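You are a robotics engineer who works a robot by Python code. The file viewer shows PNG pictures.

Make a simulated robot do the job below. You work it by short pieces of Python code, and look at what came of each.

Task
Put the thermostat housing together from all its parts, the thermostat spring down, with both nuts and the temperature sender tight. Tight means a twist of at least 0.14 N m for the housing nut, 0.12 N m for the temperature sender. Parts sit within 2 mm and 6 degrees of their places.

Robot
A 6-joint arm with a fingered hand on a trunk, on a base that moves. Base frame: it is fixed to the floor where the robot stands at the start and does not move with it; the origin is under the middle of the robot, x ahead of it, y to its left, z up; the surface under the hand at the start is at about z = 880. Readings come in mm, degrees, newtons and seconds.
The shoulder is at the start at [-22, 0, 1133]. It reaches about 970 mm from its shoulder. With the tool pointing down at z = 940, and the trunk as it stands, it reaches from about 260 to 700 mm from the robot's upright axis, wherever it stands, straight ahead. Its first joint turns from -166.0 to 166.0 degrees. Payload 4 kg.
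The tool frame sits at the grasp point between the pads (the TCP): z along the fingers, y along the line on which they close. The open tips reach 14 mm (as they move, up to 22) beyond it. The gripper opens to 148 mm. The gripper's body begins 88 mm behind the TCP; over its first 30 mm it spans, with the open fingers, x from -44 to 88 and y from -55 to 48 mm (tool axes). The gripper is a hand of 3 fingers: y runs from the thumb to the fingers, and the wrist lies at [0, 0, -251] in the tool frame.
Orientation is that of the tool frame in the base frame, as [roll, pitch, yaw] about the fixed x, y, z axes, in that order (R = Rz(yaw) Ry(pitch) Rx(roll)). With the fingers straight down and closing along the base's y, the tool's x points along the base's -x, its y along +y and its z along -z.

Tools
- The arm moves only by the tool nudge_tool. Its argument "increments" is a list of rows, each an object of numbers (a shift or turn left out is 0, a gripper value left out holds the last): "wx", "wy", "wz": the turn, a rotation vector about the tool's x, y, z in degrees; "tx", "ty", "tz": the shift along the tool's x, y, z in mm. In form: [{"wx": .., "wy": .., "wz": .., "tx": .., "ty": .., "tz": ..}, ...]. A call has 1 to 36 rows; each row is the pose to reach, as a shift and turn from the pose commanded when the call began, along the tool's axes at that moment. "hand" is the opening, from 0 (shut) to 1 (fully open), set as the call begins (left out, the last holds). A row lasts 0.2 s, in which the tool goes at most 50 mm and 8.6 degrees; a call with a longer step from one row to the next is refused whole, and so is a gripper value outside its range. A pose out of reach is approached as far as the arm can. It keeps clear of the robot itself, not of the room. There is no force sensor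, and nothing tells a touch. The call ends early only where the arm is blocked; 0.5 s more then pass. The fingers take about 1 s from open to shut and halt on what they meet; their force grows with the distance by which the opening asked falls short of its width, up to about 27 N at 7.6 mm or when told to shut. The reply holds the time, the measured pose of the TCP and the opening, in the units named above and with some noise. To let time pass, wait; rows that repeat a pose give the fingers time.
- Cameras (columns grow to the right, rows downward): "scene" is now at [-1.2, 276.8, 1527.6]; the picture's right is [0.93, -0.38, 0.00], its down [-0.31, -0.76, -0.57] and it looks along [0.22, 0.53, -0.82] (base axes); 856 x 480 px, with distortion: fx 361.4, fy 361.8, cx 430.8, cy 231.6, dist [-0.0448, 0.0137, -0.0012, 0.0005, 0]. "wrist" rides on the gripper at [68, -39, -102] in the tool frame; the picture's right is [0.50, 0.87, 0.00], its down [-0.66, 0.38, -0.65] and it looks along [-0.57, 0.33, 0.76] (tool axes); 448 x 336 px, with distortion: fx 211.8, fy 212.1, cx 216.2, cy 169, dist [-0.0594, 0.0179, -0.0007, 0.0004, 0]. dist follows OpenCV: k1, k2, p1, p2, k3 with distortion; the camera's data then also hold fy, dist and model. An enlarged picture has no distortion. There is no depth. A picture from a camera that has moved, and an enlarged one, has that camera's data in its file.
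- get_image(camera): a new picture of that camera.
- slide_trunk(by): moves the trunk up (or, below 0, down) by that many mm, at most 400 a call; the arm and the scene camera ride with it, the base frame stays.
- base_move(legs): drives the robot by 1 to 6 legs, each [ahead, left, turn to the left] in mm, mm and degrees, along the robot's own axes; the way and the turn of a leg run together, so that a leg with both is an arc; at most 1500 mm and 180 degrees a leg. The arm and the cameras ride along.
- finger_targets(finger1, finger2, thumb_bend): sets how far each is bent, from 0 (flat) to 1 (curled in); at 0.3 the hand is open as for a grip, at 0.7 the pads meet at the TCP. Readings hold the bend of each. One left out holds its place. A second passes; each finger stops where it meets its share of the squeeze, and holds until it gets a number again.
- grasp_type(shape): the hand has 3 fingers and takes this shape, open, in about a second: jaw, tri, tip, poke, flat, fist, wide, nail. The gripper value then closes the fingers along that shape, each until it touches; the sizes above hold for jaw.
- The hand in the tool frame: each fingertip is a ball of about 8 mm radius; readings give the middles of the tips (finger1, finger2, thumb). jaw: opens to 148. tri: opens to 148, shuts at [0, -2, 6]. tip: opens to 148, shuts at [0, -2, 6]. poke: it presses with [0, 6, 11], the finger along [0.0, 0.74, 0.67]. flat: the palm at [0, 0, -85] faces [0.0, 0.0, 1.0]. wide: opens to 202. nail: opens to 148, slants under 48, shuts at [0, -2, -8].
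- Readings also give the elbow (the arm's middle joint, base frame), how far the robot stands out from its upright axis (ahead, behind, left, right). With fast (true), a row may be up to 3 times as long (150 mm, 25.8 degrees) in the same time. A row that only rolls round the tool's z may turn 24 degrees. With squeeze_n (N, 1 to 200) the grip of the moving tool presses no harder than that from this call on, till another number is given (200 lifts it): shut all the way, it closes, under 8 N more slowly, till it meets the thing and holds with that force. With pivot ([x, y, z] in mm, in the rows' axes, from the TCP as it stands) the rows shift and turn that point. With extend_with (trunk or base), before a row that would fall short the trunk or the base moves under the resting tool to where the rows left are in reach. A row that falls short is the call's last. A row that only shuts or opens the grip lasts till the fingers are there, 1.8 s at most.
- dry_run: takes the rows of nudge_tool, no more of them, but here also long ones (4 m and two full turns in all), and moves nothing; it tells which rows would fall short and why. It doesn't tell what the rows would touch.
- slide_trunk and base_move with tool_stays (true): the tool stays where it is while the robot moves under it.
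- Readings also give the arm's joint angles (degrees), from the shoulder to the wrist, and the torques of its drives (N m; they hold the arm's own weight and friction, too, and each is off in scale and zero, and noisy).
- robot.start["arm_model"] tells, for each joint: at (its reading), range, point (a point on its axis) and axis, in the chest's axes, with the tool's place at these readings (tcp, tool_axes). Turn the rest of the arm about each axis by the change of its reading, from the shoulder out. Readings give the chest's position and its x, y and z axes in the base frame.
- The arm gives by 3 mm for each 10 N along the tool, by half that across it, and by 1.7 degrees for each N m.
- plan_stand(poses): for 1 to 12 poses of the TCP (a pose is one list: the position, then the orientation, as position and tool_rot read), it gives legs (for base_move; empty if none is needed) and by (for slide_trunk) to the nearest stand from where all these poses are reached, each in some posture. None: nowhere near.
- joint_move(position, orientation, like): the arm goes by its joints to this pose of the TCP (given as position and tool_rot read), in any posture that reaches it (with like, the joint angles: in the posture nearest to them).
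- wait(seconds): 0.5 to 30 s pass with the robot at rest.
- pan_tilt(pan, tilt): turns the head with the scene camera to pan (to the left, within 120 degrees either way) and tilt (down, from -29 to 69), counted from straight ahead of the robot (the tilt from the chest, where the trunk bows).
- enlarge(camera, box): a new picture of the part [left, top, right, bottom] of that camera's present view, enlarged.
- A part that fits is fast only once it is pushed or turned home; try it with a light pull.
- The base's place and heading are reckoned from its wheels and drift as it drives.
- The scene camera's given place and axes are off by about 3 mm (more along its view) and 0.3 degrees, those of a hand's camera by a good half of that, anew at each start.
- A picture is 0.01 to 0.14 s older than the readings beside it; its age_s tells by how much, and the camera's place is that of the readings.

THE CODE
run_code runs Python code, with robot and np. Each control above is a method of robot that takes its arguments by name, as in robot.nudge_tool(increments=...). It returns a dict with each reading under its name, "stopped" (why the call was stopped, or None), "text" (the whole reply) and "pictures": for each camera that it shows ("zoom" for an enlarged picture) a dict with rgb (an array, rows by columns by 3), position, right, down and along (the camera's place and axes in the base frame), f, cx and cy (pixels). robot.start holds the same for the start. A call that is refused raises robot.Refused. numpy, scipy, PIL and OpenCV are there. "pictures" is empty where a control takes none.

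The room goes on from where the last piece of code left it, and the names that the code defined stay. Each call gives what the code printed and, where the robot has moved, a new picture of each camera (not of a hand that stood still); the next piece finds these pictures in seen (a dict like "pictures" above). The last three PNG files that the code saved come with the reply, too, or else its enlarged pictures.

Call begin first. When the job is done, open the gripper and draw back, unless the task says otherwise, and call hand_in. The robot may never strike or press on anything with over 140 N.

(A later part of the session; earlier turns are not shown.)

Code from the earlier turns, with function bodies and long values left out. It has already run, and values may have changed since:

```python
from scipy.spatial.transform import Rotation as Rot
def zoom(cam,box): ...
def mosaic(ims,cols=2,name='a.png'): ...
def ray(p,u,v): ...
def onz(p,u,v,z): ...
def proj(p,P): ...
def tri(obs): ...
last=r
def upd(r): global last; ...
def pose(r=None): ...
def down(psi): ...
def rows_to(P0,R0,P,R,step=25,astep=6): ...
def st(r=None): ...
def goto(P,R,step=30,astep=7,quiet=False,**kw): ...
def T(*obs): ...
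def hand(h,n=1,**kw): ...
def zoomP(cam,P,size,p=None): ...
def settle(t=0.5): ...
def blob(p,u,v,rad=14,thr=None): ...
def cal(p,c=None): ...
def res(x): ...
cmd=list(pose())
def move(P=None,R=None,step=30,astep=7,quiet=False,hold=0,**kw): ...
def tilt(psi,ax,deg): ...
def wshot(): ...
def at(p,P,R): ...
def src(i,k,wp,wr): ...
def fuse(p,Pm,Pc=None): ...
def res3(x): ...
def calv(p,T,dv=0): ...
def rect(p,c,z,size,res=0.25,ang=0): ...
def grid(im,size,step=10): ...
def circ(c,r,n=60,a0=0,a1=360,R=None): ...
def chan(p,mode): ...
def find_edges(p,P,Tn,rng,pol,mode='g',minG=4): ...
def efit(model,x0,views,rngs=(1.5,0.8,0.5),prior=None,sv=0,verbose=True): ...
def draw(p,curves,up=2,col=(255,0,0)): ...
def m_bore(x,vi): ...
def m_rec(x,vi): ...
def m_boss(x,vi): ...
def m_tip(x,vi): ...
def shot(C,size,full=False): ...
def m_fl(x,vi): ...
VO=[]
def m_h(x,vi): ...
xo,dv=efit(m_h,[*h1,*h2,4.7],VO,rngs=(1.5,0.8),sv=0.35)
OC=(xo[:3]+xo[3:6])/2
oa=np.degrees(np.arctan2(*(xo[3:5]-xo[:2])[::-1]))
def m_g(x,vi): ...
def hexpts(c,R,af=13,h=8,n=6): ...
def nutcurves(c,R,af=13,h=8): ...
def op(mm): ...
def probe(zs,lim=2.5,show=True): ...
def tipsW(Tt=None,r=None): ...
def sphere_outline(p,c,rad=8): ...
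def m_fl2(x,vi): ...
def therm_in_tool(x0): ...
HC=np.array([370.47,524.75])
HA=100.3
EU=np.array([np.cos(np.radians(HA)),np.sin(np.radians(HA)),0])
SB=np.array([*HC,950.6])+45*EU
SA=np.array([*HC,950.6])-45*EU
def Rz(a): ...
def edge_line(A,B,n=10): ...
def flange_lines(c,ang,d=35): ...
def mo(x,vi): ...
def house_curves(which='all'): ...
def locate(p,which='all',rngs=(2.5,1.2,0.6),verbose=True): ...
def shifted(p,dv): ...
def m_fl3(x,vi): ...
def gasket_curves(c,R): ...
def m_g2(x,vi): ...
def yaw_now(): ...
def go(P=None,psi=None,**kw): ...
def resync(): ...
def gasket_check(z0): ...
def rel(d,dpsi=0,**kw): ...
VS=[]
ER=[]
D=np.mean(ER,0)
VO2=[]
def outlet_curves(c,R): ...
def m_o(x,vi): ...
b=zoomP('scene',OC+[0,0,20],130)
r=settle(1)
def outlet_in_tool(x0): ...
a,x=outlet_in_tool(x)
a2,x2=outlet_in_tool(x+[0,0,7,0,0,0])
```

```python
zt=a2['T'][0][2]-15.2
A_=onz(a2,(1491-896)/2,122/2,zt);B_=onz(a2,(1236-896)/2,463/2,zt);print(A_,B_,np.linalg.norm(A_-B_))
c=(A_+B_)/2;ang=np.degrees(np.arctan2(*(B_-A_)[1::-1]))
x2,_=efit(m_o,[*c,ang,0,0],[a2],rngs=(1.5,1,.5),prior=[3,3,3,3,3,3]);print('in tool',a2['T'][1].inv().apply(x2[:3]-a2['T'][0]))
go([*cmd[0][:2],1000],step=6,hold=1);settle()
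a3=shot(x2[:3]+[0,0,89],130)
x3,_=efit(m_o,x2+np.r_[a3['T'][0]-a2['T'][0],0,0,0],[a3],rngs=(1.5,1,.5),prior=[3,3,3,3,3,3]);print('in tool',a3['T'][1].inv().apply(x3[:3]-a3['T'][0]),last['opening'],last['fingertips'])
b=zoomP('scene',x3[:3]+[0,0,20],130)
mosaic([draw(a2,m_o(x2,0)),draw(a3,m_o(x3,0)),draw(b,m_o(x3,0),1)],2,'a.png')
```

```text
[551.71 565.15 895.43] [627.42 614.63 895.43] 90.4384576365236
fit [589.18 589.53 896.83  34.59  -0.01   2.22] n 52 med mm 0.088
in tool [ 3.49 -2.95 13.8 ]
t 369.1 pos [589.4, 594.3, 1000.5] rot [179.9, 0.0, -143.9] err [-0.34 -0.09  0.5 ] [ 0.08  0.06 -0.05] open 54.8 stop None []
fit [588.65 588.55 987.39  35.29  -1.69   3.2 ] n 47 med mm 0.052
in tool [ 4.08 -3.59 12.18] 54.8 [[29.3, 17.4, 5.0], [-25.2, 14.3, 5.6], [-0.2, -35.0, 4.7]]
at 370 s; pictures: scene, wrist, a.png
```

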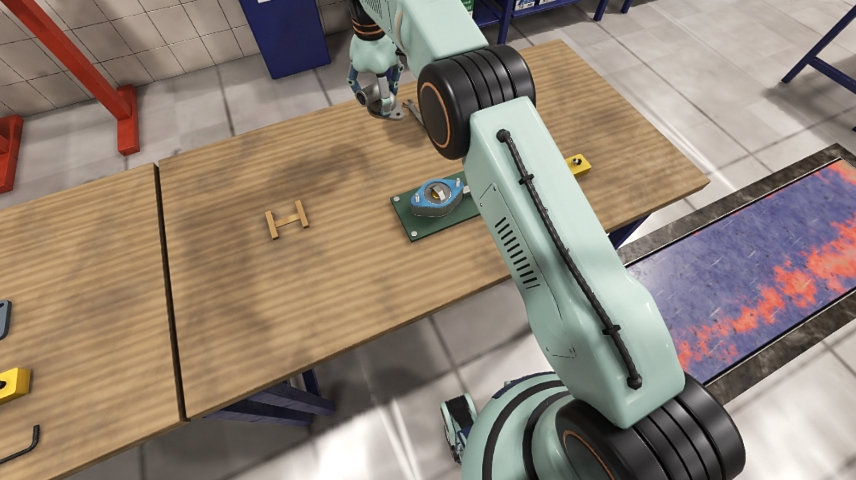

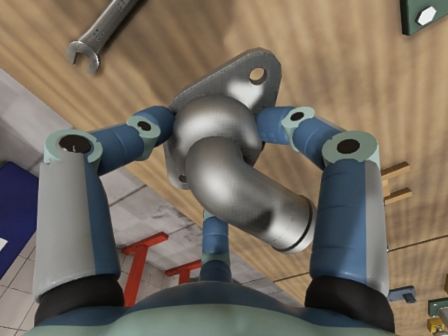

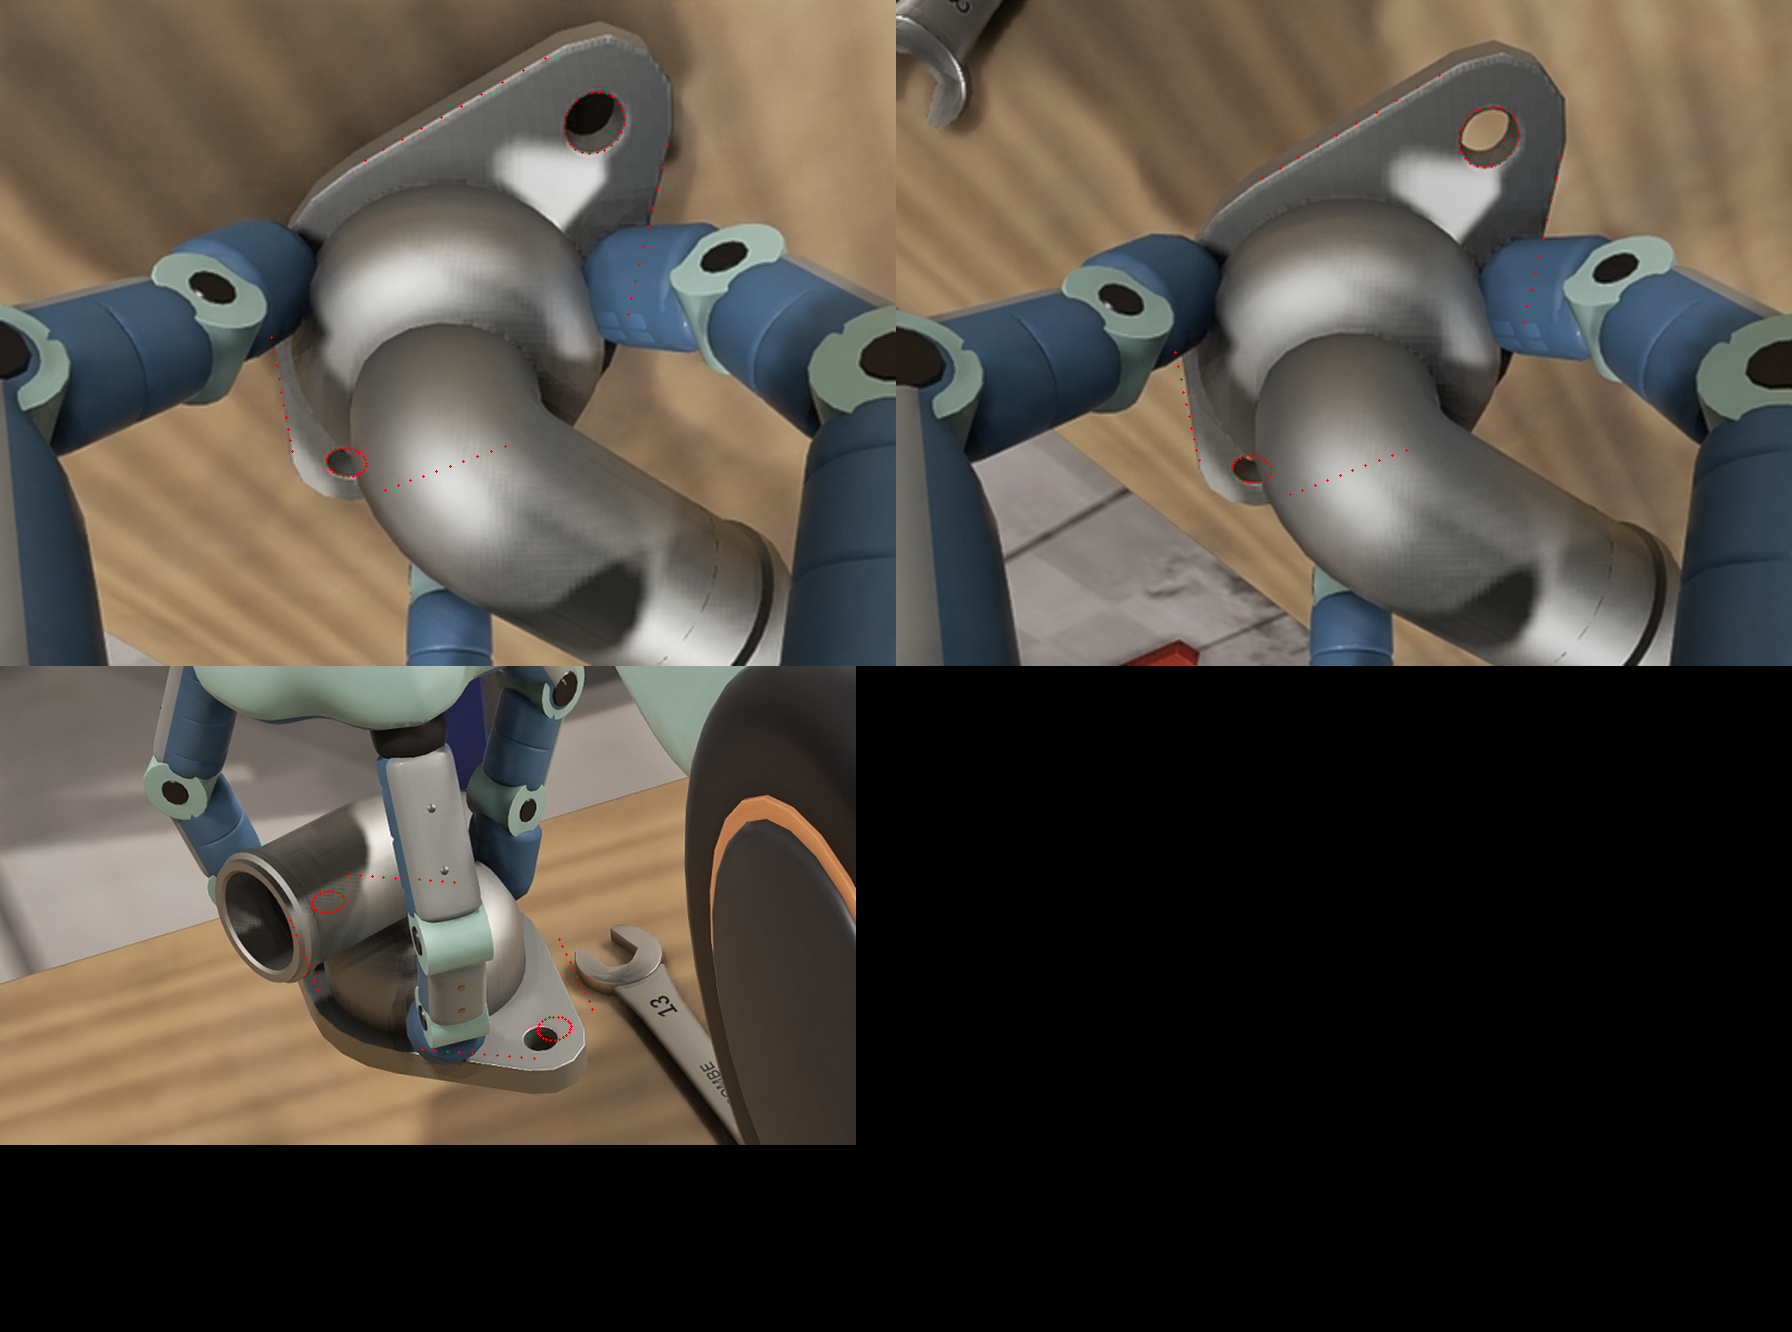

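```python
go([480,560,1000],160,step=12,astep=4)
go([*(HC+np.array([2,-4])),985],101.3,step=12,astep=4,hold=2);settle()
a=shot([*HC,950],190);dv=locate(a,'nf ns');a=shifted(a,dv);print(a['T'][0]-cmd[0])
z=calv(zoomP('wrist',[*HC,972],120,a['full']),a['T'])
b=zoomP('scene',[*(HC-20*EU[:2]),945],170)
dvs=locate(b,'nf ns',rngs=(6,4,2,1))
bb=dict(b);bb['position']=b['position']+dvs
off=a3['T'][1].inv().apply(x3[:3]-a3['T'][0]);c=a['T'][0]+a['T'][1].apply(off);x4=np.r_[c,x3[3]-114.85,0,0]
mosaic([draw(a,house_curves('nf')),draw(z,m_o(x4,0)),draw(bb,house_curves('nf')+m_o(x4,0),1)],2,'a.png')
```

```text
t 373.1 pos [479.5, 560.0, 1000.7] rot [-180.0, 0.1, 159.7] err [-0.5  0.   0.7] [-0.03 -0.09 -0.3 ] open 53.9 stop None []
t 376.5 pos [372.4, 521.6, 984.3] rot [-179.8, -0.1, 101.3] err [-0.07  0.85 -0.7 ] [0.06 0.22 0.  ] open 53.9 stop None []
fit [ 0.62 -0.31  0.4 ] n 59 med mm 0.116
[ 0.25 -0.17 -0.11]
fit [-1.86 -2.82 -1.9 ] n 136 med mm 0.136
at 377 s; pictures: scene, wrist, a.png
```

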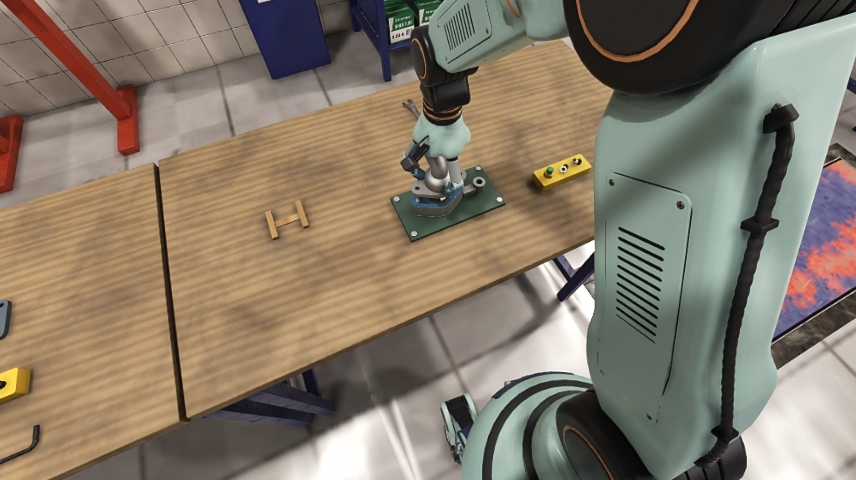

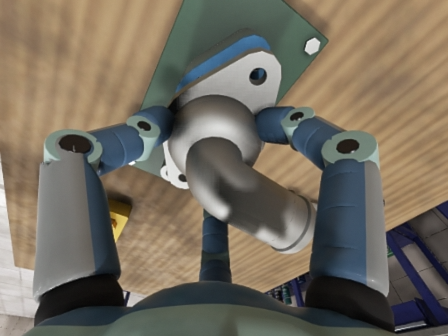

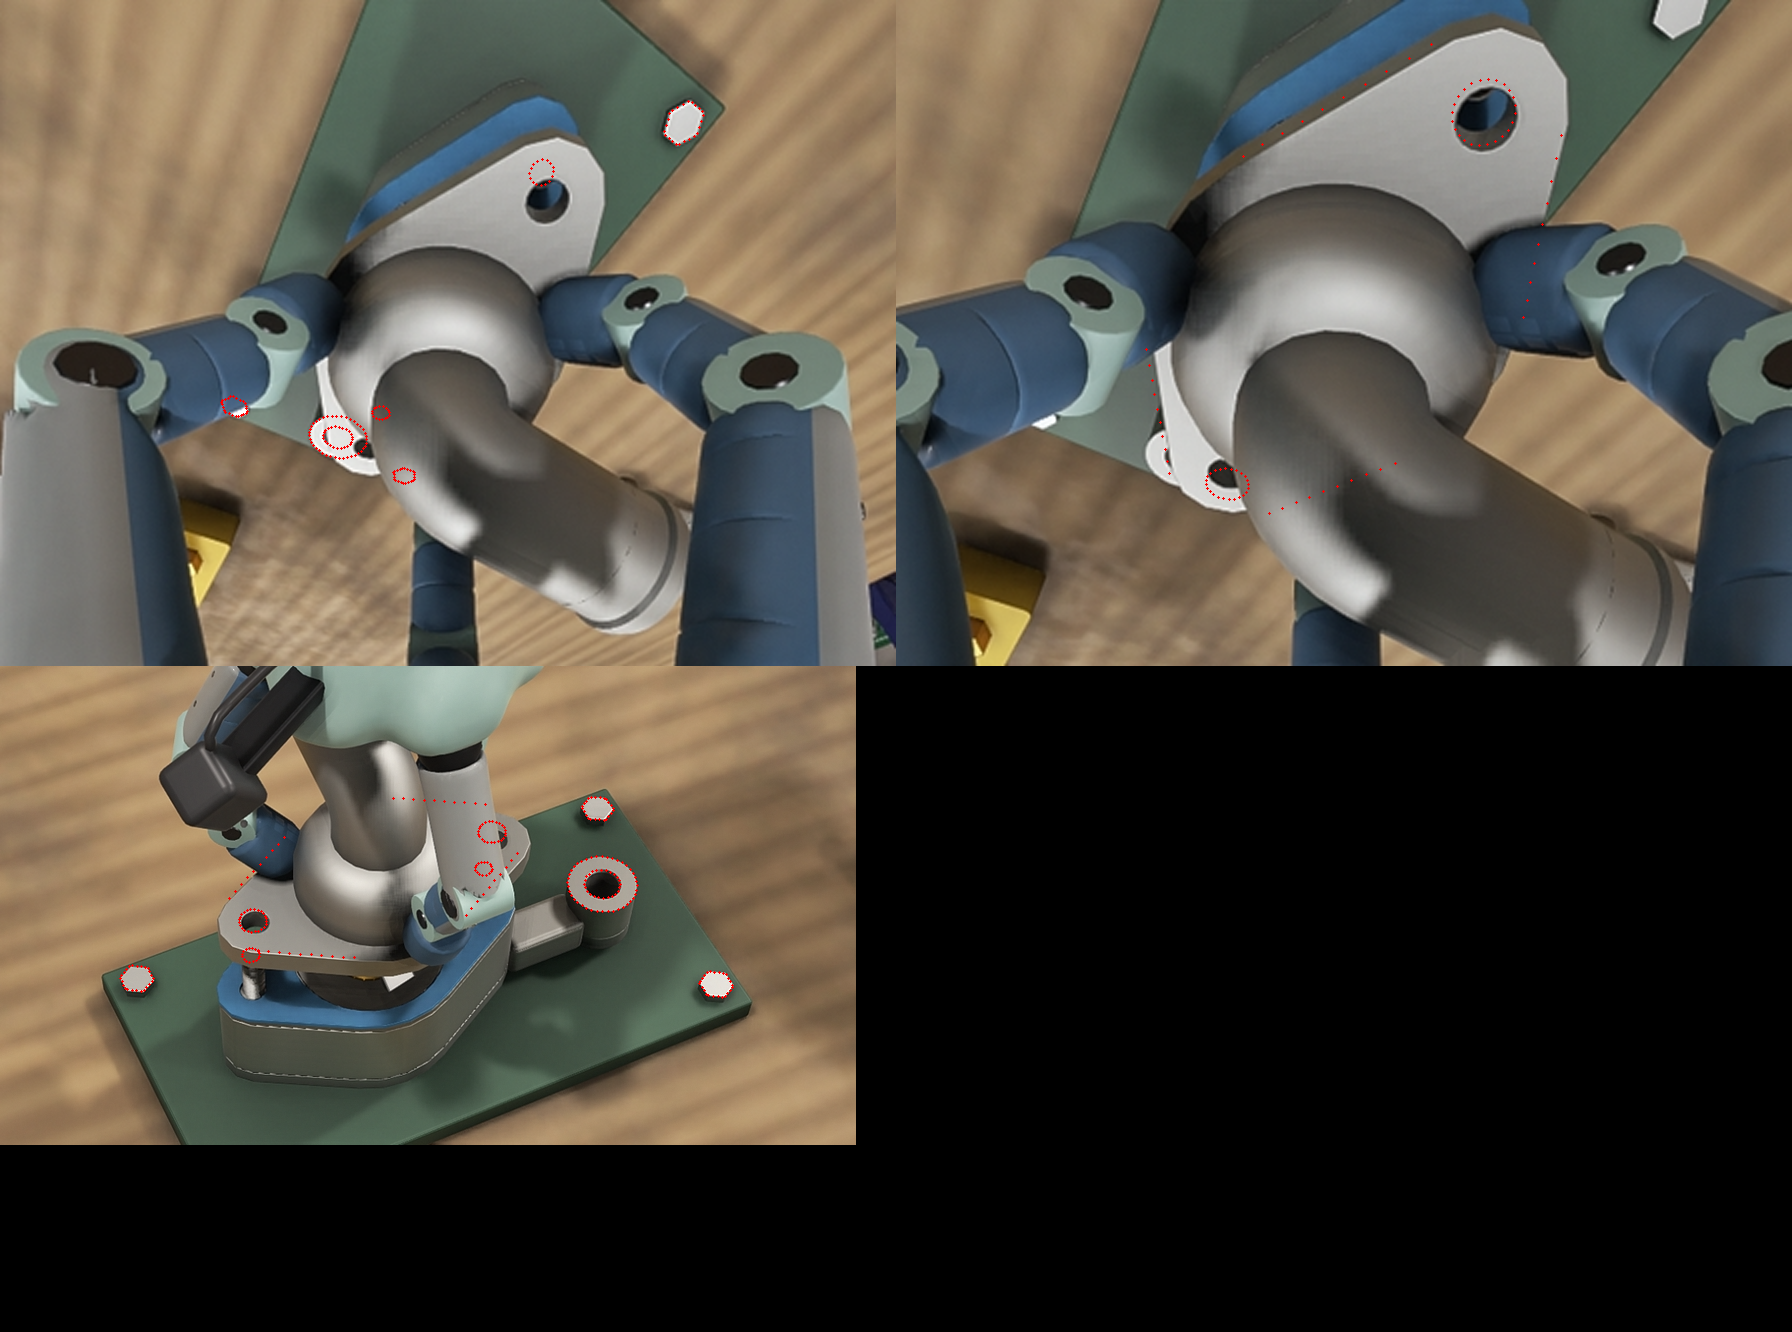

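```python
def poly_flange(k=0.0):
    V=[(45+13*np.cos(t),13*np.sin(t)) for t in np.radians([-60,-30,0,30,60])]+[(35*np.cos(t),35*np.sin(t)) for t in np.radians([60,75,90,105,120])]
    V=V+[(-x,-y) for x,y in V];V=np.c_[np.array(V),np.zeros(20)]
    P=[];Tn=[]
    for i in range(20):
        A,B=V[i],V[(i+1)%20];L=np.linalg.norm(B-A);t=(B-A)/L;n=np.array([t[1],-t[0],0]);m=int(L/1.8)
        s=np.linspace(0.8,L-0.8,m)[:,None];P.append(A+t*s-n*k);Tn.append(np.tile(t,(m,1)))
    return np.concatenate(P),np.concatenate(Tn)
PF,TF=poly_flange(0.2)
def fmask(p,P):
    uv=proj(p,P);im=p['rgb'].astype(int);ok=np.ones(len(P),bool)
    for du,dv_ in ((0,0),(3,0),(-3,0),(0,3),(0,-3)):
        u=np.clip(np.round(uv[:,0]+du).astype(int),0,im.shape[1]-1);v=np.clip(np.round(uv[:,1]+dv_).astype(int),0,im.shape[0]-1)
        c=im[v,u];ok&=~((c[:,2]>c[:,0]+20))
    return ok
def vis_outlet(p,P,c,R):
    # hide points behind dome/tube
    o=R.inv().apply(p['position']-c);Q=R.inv().apply(P-c);ok=np.ones(len(P),bool)
    for t in np.linspace(0.01,0.75,120):
        X=Q+(o-Q)/np.linalg.norm(o-Q,axis=1)[:,None]*t*130
        rr=np.hypot(X[:,0],X[:,1])
        ok&=~((rr<30)&(X[:,2]<18)|(rr<24)&(X[:,2]<27)|(rr<18)&(X[:,2]<58)|((X[:,1]>0)&(X[:,1]<62)&(np.hypot(X[:,0],X[:,2]-50)<19)))
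    return ok
def fit_outlet(x0,views,rngs=(2,1.2,0.6),prior=[3,3,3,3,3,3]):
    R0=Rot.from_euler('xyz',[x0[4],x0[5],x0[3]],degrees=True)
    H=[circ([45,0,0],4.68,30),circ([-45,0,0],4.68,30)]
    loc=[(PF,TF,-1)]+[(h[0],h[1],1) for h in H]
    msk=[[vis_outlet(p,R0.apply(P)+x0[:3],x0[:3],R0)&fmask(p,R0.apply(P)+x0[:3]) for P,_,_ in loc] for p in views]
    def m(x,vi):
        R=Rot.from_euler('xyz',[x[4],x[5],x[3]],degrees=True)
        return [(R.apply(P[k])+x[:3],R.apply(Tn[k]),pol,'g') for (P,Tn,pol),k in zip(loc,msk[vi]) if k.sum()>0]
    x,_=efit(m,x0,views,rngs=rngs,prior=prior);return x,m
xx,m=fit_outlet(np.r_[OC,oa,0,0],[VO[1],VO[3],VO2[1]],rngs=(1,.6));print(oa,OC)
print(x4)
x5,m=fit_outlet(x4+[0,1,-1,0,0,0],[z,bb],rngs=(2.5,1.5,1,0.6))
x5,m=fit_outlet(x5,[z,bb],rngs=(1,0.6))
mosaic([draw(z,m(x5,0)),draw(bb,m(x5,1),2)[100:766,200:1300]],2,'a.png')
```

```text
fit [589.49 593.91 888.49  36.22   0.32  -0.02] n 446 med mm 0.143
36.15436077116009 [589.74 593.99 888.28]
[368.35 523.87 972.73 -79.56   0.     0.  ]
fit [370.09 522.57 967.5  -80.61  -0.85   0.8 ] n 173 med mm 0.091
fit [369.87 522.63 967.82 -80.68  -0.94   0.71] n 194 med mm 0.087
at 377 s; pictures: none, as the robot has not moved
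```

View /workdir/runs/start0/a.png

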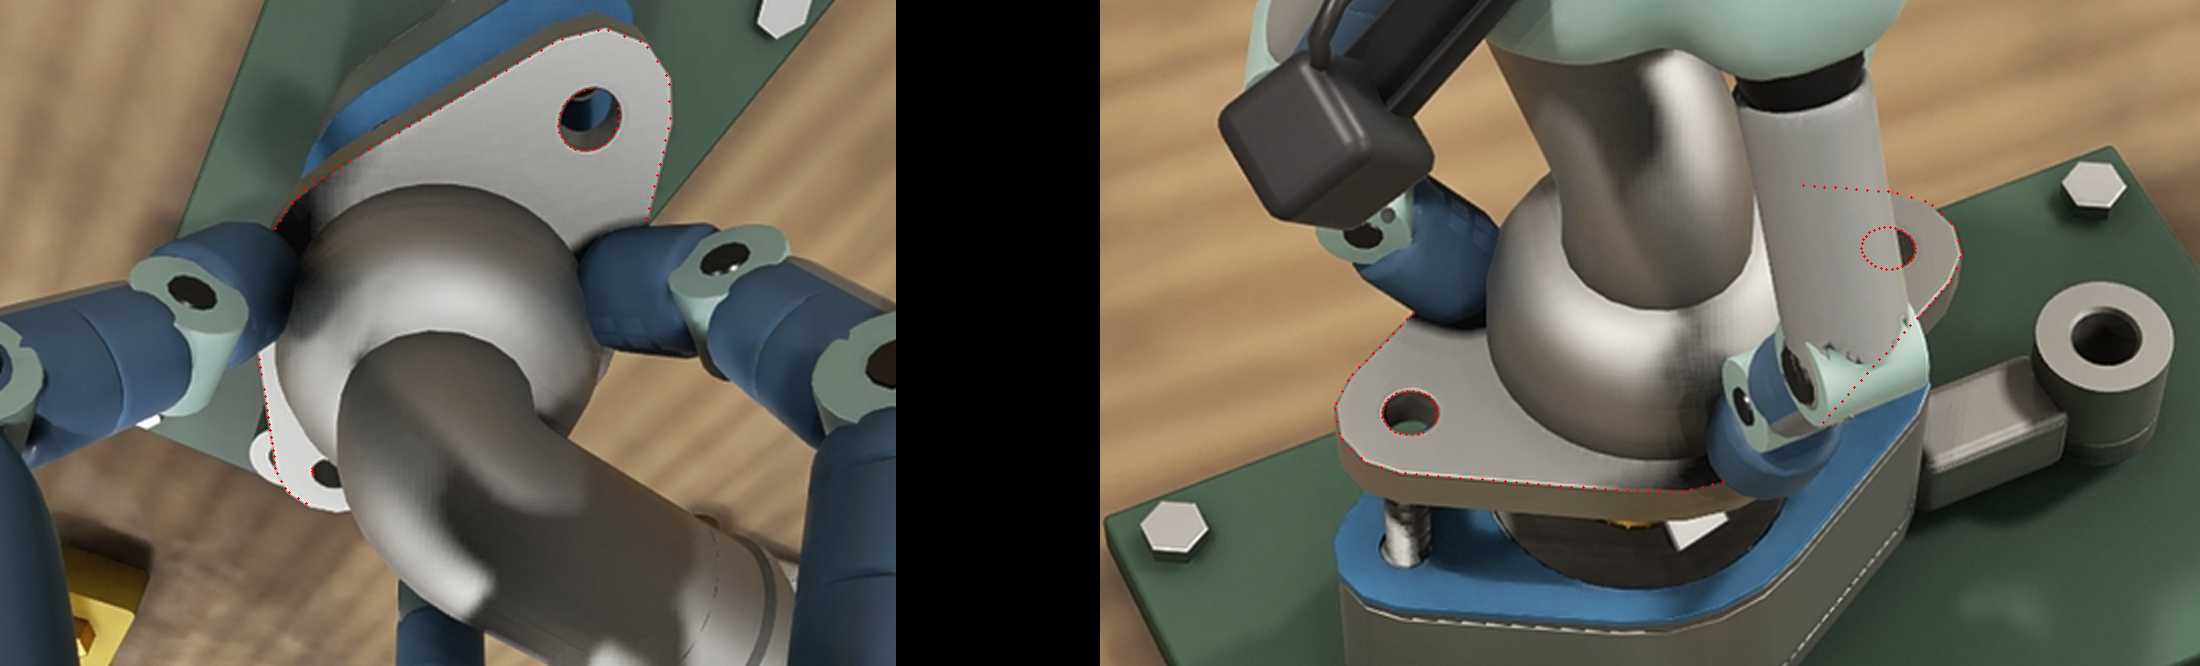

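```python
def apply_obj(c0,R0,c1,R1,**kw):
    D=R1*R0.inv();return move(c1+D.apply(cmd[0]-c0),D*cmd[1],**kw)
def eul(x): return Rot.from_euler('xyz',[x[4],x[5],x[3]],degrees=True)
def sshot(C,size,which='nf ns',ref=[*(HC-20*EU[:2]),935]):
    p=robot.get_image(camera='scene')['pictures']['scene']
    b=zoomP('scene',ref,170,p);b['position']=b['position']+DVS
    d=locate(b,which,rngs=(3,1.5,0.8),verbose=False);b['position']=b['position']+d
    z=zoomP('scene',C,size,p);z['position']=z['position']+DVS+d;z['ref']=b;z['d']=d
    return z
DVS=dvs.copy()
def outlet_meas(x0):
    a=shot([*HC,940],190);dv=locate(a,'nf ns nb');a=shifted(a,dv)
    z=calv(zoomP('wrist',x0[:3],120,a['full']),a['T']);b=sshot(x0[:3],100)
    x,m=fit_outlet(x0,[z,b],rngs=(1.5,1,0.6));R=eul(x)
    print('holeA-SA',x[:3]+R.apply([45,0,-8.5])-SA,'holeB-SB',x[:3]+R.apply([-45,0,-8.5])-SB,b['d'],last['joint torques'])
    mosaic([draw(z,m(x,0)),draw(b,m(x,1),1)],2,'a.png');return x
xT=np.r_[HC,961.3,HA-180,0,0]
apply_obj(x5[:3],eul(x5),xT[:3],eul(xT),step=2,hold=2);settle()
x6=outlet_meas(xT)
```

```text
t 378.3 pos [371.8, 524.4, 977.3] rot [178.9, 0.6, 102.2] err [-0.98  1.33 -1.24] [ 0.17 -0.15 -0.06] open 53.9 stop None []
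fit [ 0.1  -0.11  0.26] n 62 med mm 0.134
fit [370.16 524.82 961.05 -79.63   0.17   0.11] n 197 med mm 0.097
holeA-SA [-0.24  0.1   1.86] holeB-SB [-0.34  0.08  2.04] [ 0.12 -0.07 -0.24] [0.18, -16.51, -0.07, -5.65, -0.05, -0.04, -0.03]
at 379 s; pictures: scene, wrist, a.png
```

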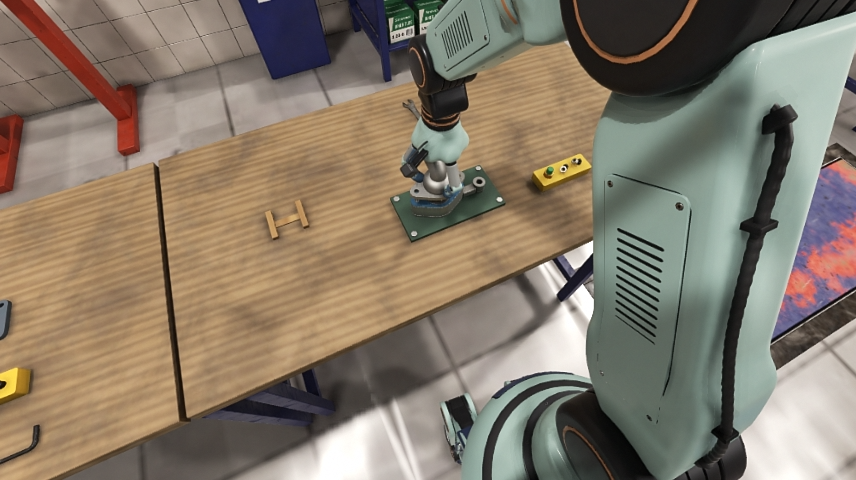

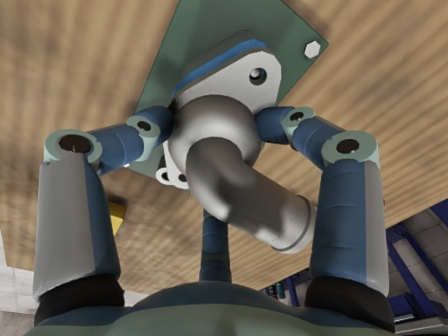

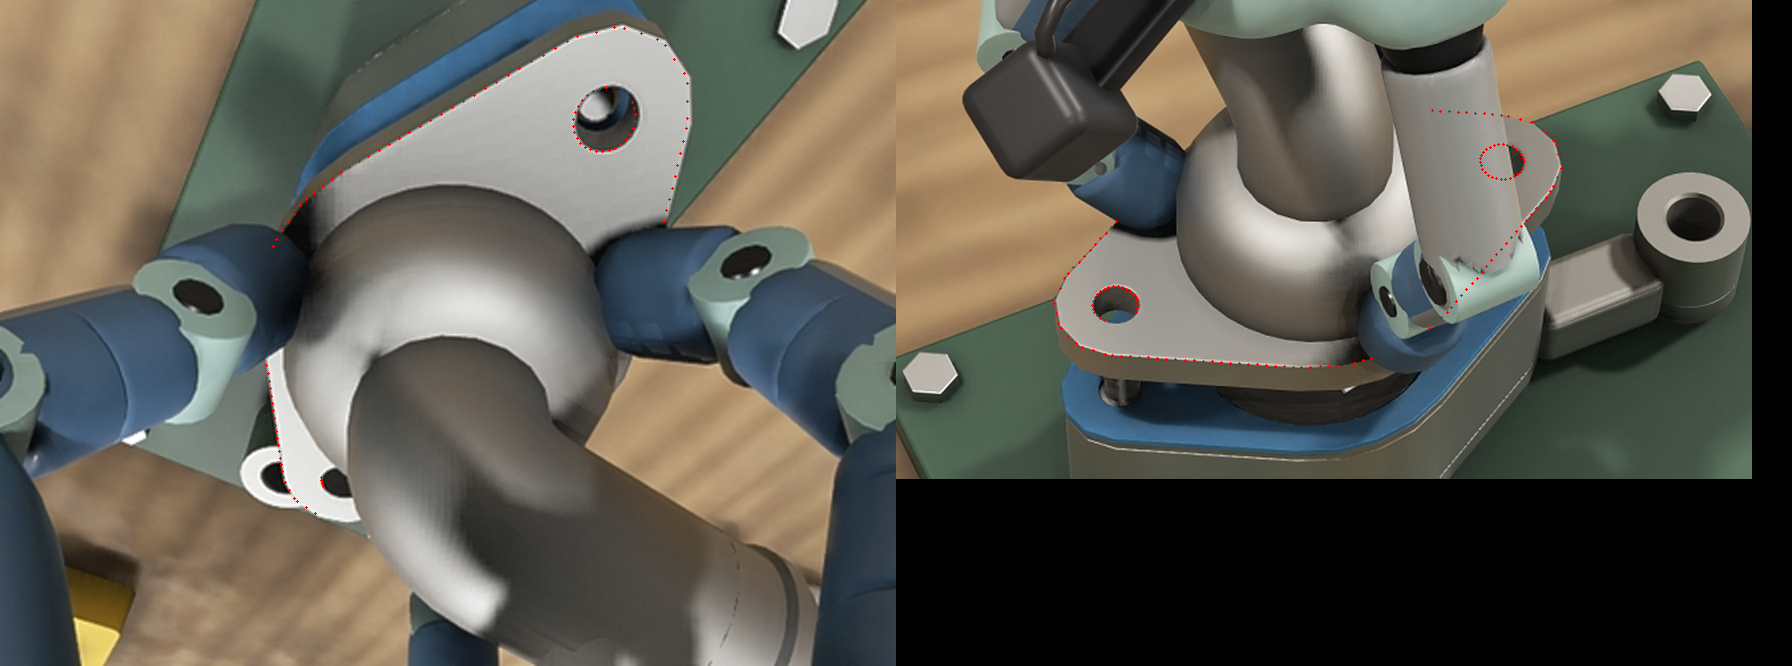

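```python
rel([0.25,-0.05,0],quiet=True)
z0=cmd[0][2]
o=probe(z0-np.arange(1,27,1.5),lim=3.2)
x7=outlet_meas(np.r_[HC,x6[2]-(z0-cmd[0][2])+1,HA-180,0,0])
```

```text
977.5 [372.6, 523.0, 977.0] -0.5 [-16.7   -5.27  -0.03   0.01] [5.  5.7 4.7] 53.9
976.0 [373.2, 522.8, 975.3] -0.7 [-16.56  -5.27  -0.12  -0.03] [5.  5.7 4.7] 53.9
974.5 [373.0, 523.1, 973.1] -1.4 [-16.37  -5.39  -0.1   -0.03] [5.  5.7 4.7] 53.9
973.0 [372.7, 522.3, 972.8] -0.2 [-16.44  -5.38  -0.08   0.  ] [5.  6.2 4.7] 53.9
971.5 [371.7, 523.2, 971.2] -0.3 [-16.04  -5.08  -0.14   0.01] [5.  6.2 4.7] 53.9
970.0 [372.7, 523.0, 968.9] -1.1 [-16.35  -5.21  -0.11  -0.01] [5.  6.2 4.7] 53.9
968.5 [373.3, 523.9, 966.4] -2.1 [-16.48  -5.33  -0.11  -0.02] [5.  6.2 4.7] 53.9
967.0 [373.6, 523.3, 967.4] 0.4 [-16.39  -5.19  -0.1   -0.03] [5.  6.2 4.7] 53.9
965.5 [373.8, 523.2, 964.8] -0.7 [-16.56  -5.12  -0.12   0.  ] [5.  6.2 4.7] 53.9
964.0 [373.9, 523.6, 963.6] -0.4 [-16.58  -5.6   -0.06  -0.04] [5.  6.2 4.7] 53.9
962.5 [374.2, 522.1, 961.1] -1.4 [-16.79  -5.08  -0.1    0.04] [5.  6.2 4.7] 53.9
961.0 [374.0, 522.9, 960.6] -0.4 [-16.35  -5.25  -0.09  -0.02] [5.  6.2 4.7] 53.9
959.5 [374.4, 523.5, 958.4] -1.1 [-16.79  -5.31  -0.24  -0.04] [5.  6.2 4.7] 54.0
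958.0 [373.8, 524.1, 957.9] -0.1 [-16.56  -5.19  -0.18  -0.01] [5.  6.2 4.7] 54.0
956.5 [373.5, 522.7, 956.3] -0.2 [-16.73  -5.06  -0.2   -0.01] [5.  5.2 4.7] 53.8
955.0 [372.5, 521.8, 962.3] 7.3 [-8.17 -1.28 -1.4   0.25] [1.6 0.8 2.1] 52.2
fit [ 0.15 -0.41  3.  ] n 101 med mm 0.119
fit [371.03 525.04 939.06 -80.59   1.1   -0.89] n 208 med mm 0.099
holeA-SA [  0.05   0.07 -19.34] holeB-SB [  1.44   0.3  -20.74] [-0.15 -0.08  0.23] [-1.93, -8.17, -0.08, -1.28, 1.06, -1.4, 0.25]
at 389 s; pictures: scene, wrist, a.png
```

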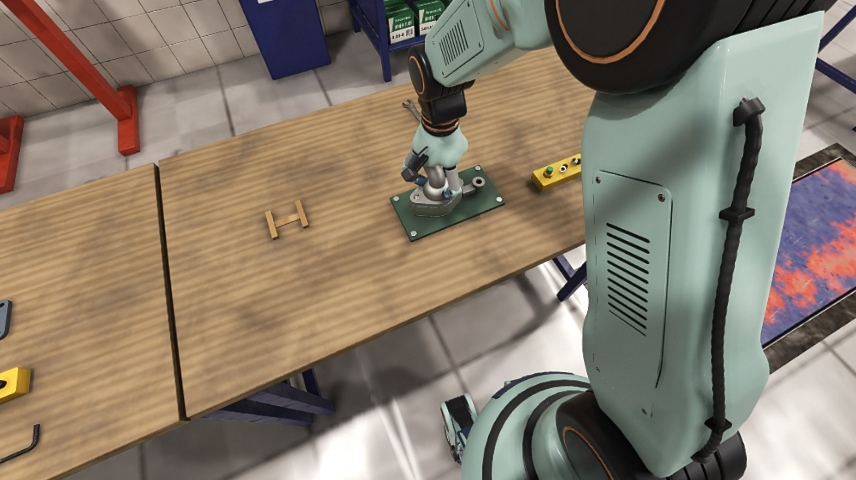

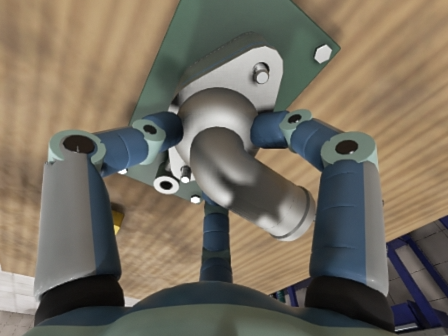

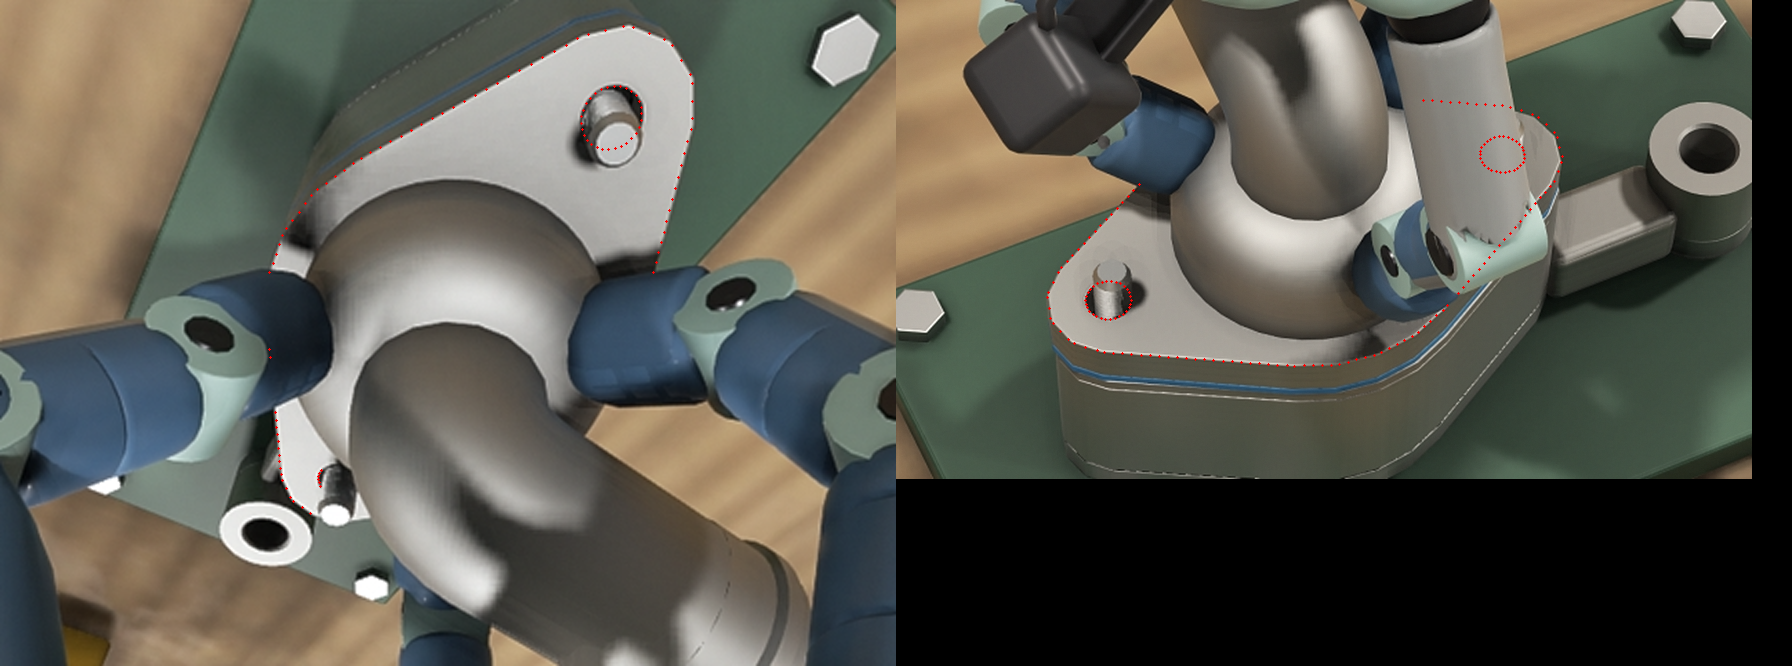

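```python
rel([0,0,7],hand=op(80),hold=4);print(last['joint torques'])
rel([0,0,75],step=12)
go([*HC,1045],130,hand=1)
VS=[]
for P,psi in (([*HC,1030],160),([*(HC+30*EU[:2]),1030],70),([*(HC-30*EU[:2]),1030],250)):
    go(P,psi);settle()
    a=shot([*(HC-20*EU[:2]),920],230);dv=locate(a,'nf');VS.append(calv(zoomP('wrist',[*HC,945],130,shifted(a,dv)['full']),shifted(a,dv)['T']))
b=sshot([*HC,945],110)
x8,m=fit_outlet(np.r_[HC,939.5,HA-180,0,0],VS+[b],rngs=(1.5,1,0.6))
mosaic([draw(v,m(x8,i)) for i,v in enumerate(VS)]+[draw(b,m(x8,3),1)],2,'a.png')
```

```text
t 392.9 pos [373.1, 522.9, 961.3] rot [179.1, 0.8, 102.2] err [ 0.07 -0.12 -0.74] [-0.06  0.   -0.07] open 79.5 stop None []
[0.06, -15.96, -0.01, -4.38, -0.1, -0.11, 0.02]
t 394.7 pos [372.2, 523.8, 1037.3] rot [179.1, 0.8, 102.2] err [-0.83  0.78  0.26] [-0.06  0.   -0.07] open 79.0 stop None []
t 395.9 pos [370.9, 525.0, 1045.8] rot [-179.9, -0.2, 130.0] err [0.43 0.25 0.8 ] [0.09 0.21 0.  ] open 147.1 stop None []
t 397.2 pos [371.2, 524.7, 1029.7] rot [179.9, -0.1, 160.0] err [ 0.73 -0.05 -0.3 ] [ 0.13  0.06 -0.  ] open 147.2 stop None []
fit [0.51 0.12 0.36] n 190 med mm 0.112
t 400.7 pos [364.6, 555.7, 1029.3] rot [-180.0, -0.1, 69.9] err [-0.51  1.43 -0.7 ] [ 0.09 -0.03 -0.1 ] open 147.2 stop None []
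fit [ 0.57 -0.58 -0.18] n 157 med mm 0.138
t 407.1 pos [376.1, 494.5, 1030.8] rot [-180.0, 0.0, -110.2] err [ 0.27 -0.73  0.8 ] [-0.  -0.  -0.2] open 147.2 stop None []
fit [ 0.16 -0.34  0.19] n 68 med mm 0.111
fit [370.61 525.01 939.25 -79.89  -0.2    0.3 ] n 417 med mm 0.134
at 408 s; pictures: scene, wrist, a.png
```

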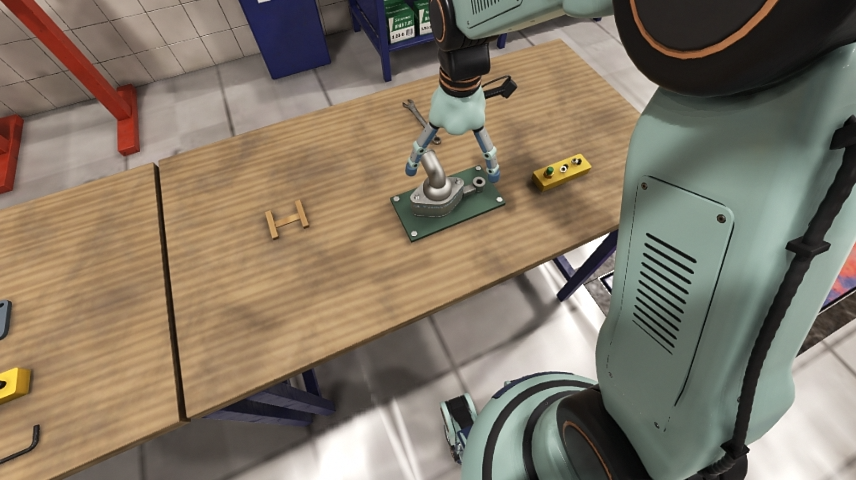

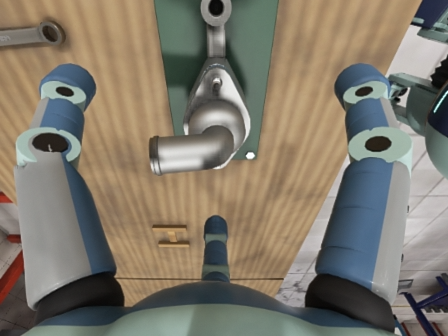

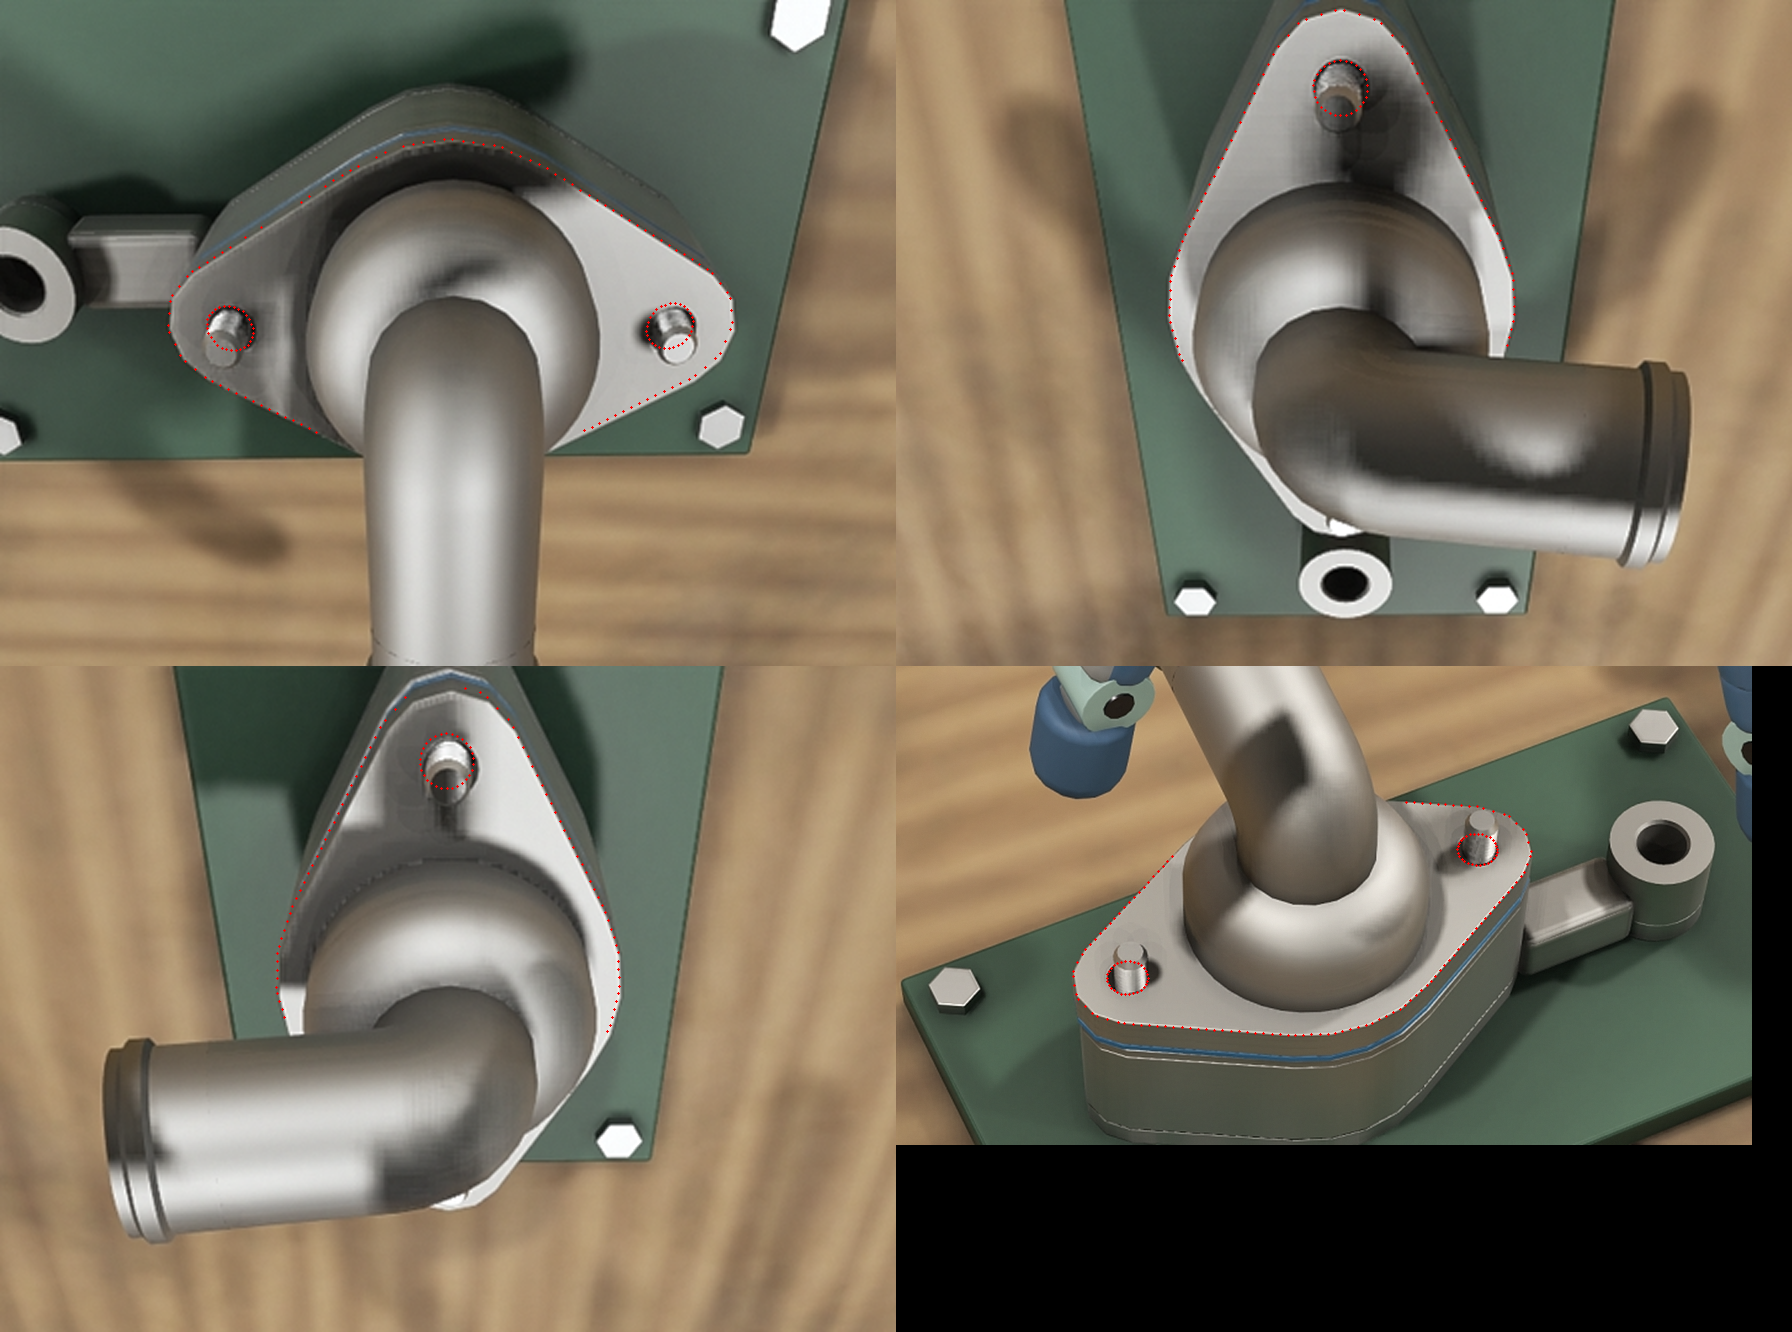

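```python
go([300,560,1100],150);settle()
FS=[]
def both(size_w=150,size_s=150):
    P=cmd[0]+[0,0,25];a=shot(P,size_w);b=zoomP('scene',cmd[0]+[0,0,40],size_s);b['position']=b['position']+DVS;a['tips']=np.array(last['fingertips']);a['bend']=last['bend'];return a,b
for o in (13,40):
    r=hand(op(o),8,squeeze_n=20);settle();FS.append(both());print(last['opening'],last['bend'],last['fingertips'])
r=upd(robot.finger_targets(finger1=0.665,finger2=0.0,thumb_bend=0.665));settle();print(last['opening'],last['bend'],last['fingertips']);FS.append(both(150,260))
mosaic([draw(f[0],[]) for f in FS[:2]]+[f[1]['rgb'] for f in FS[:2]],2,'a.png')
mosaic([draw(FS[2][0],[]),FS[2][1]['rgb']],2,'b.png')
```

```text
t 411.0 pos [300.5, 560.4, 1099.5] rot [-180.0, 0.2, 149.7] err [ 0.5  0.4 -0.5] [-0.1  -0.17 -0.3 ] open 147.2 stop None []
14.1 [0.67, 0.67, 0.66] [[12.2, 5.8, 6.5], [-13.6, 6.5, 5.9], [-0.9, -15.1, 6.3]]
40.2 [0.59, 0.59, 0.59] [[25.4, 14.0, 5.8], [-24.2, 13.9, 6.0], [-0.4, -28.1, 5.3]]
11.7 [0.66, 0.17, 0.66] [[13.0, 8.0, 5.3], [-84.0, 47.3, -4.0], [-0.3, -14.2, 6.1]]
at 421 s; pictures: scene, wrist, a.png, b.png
```

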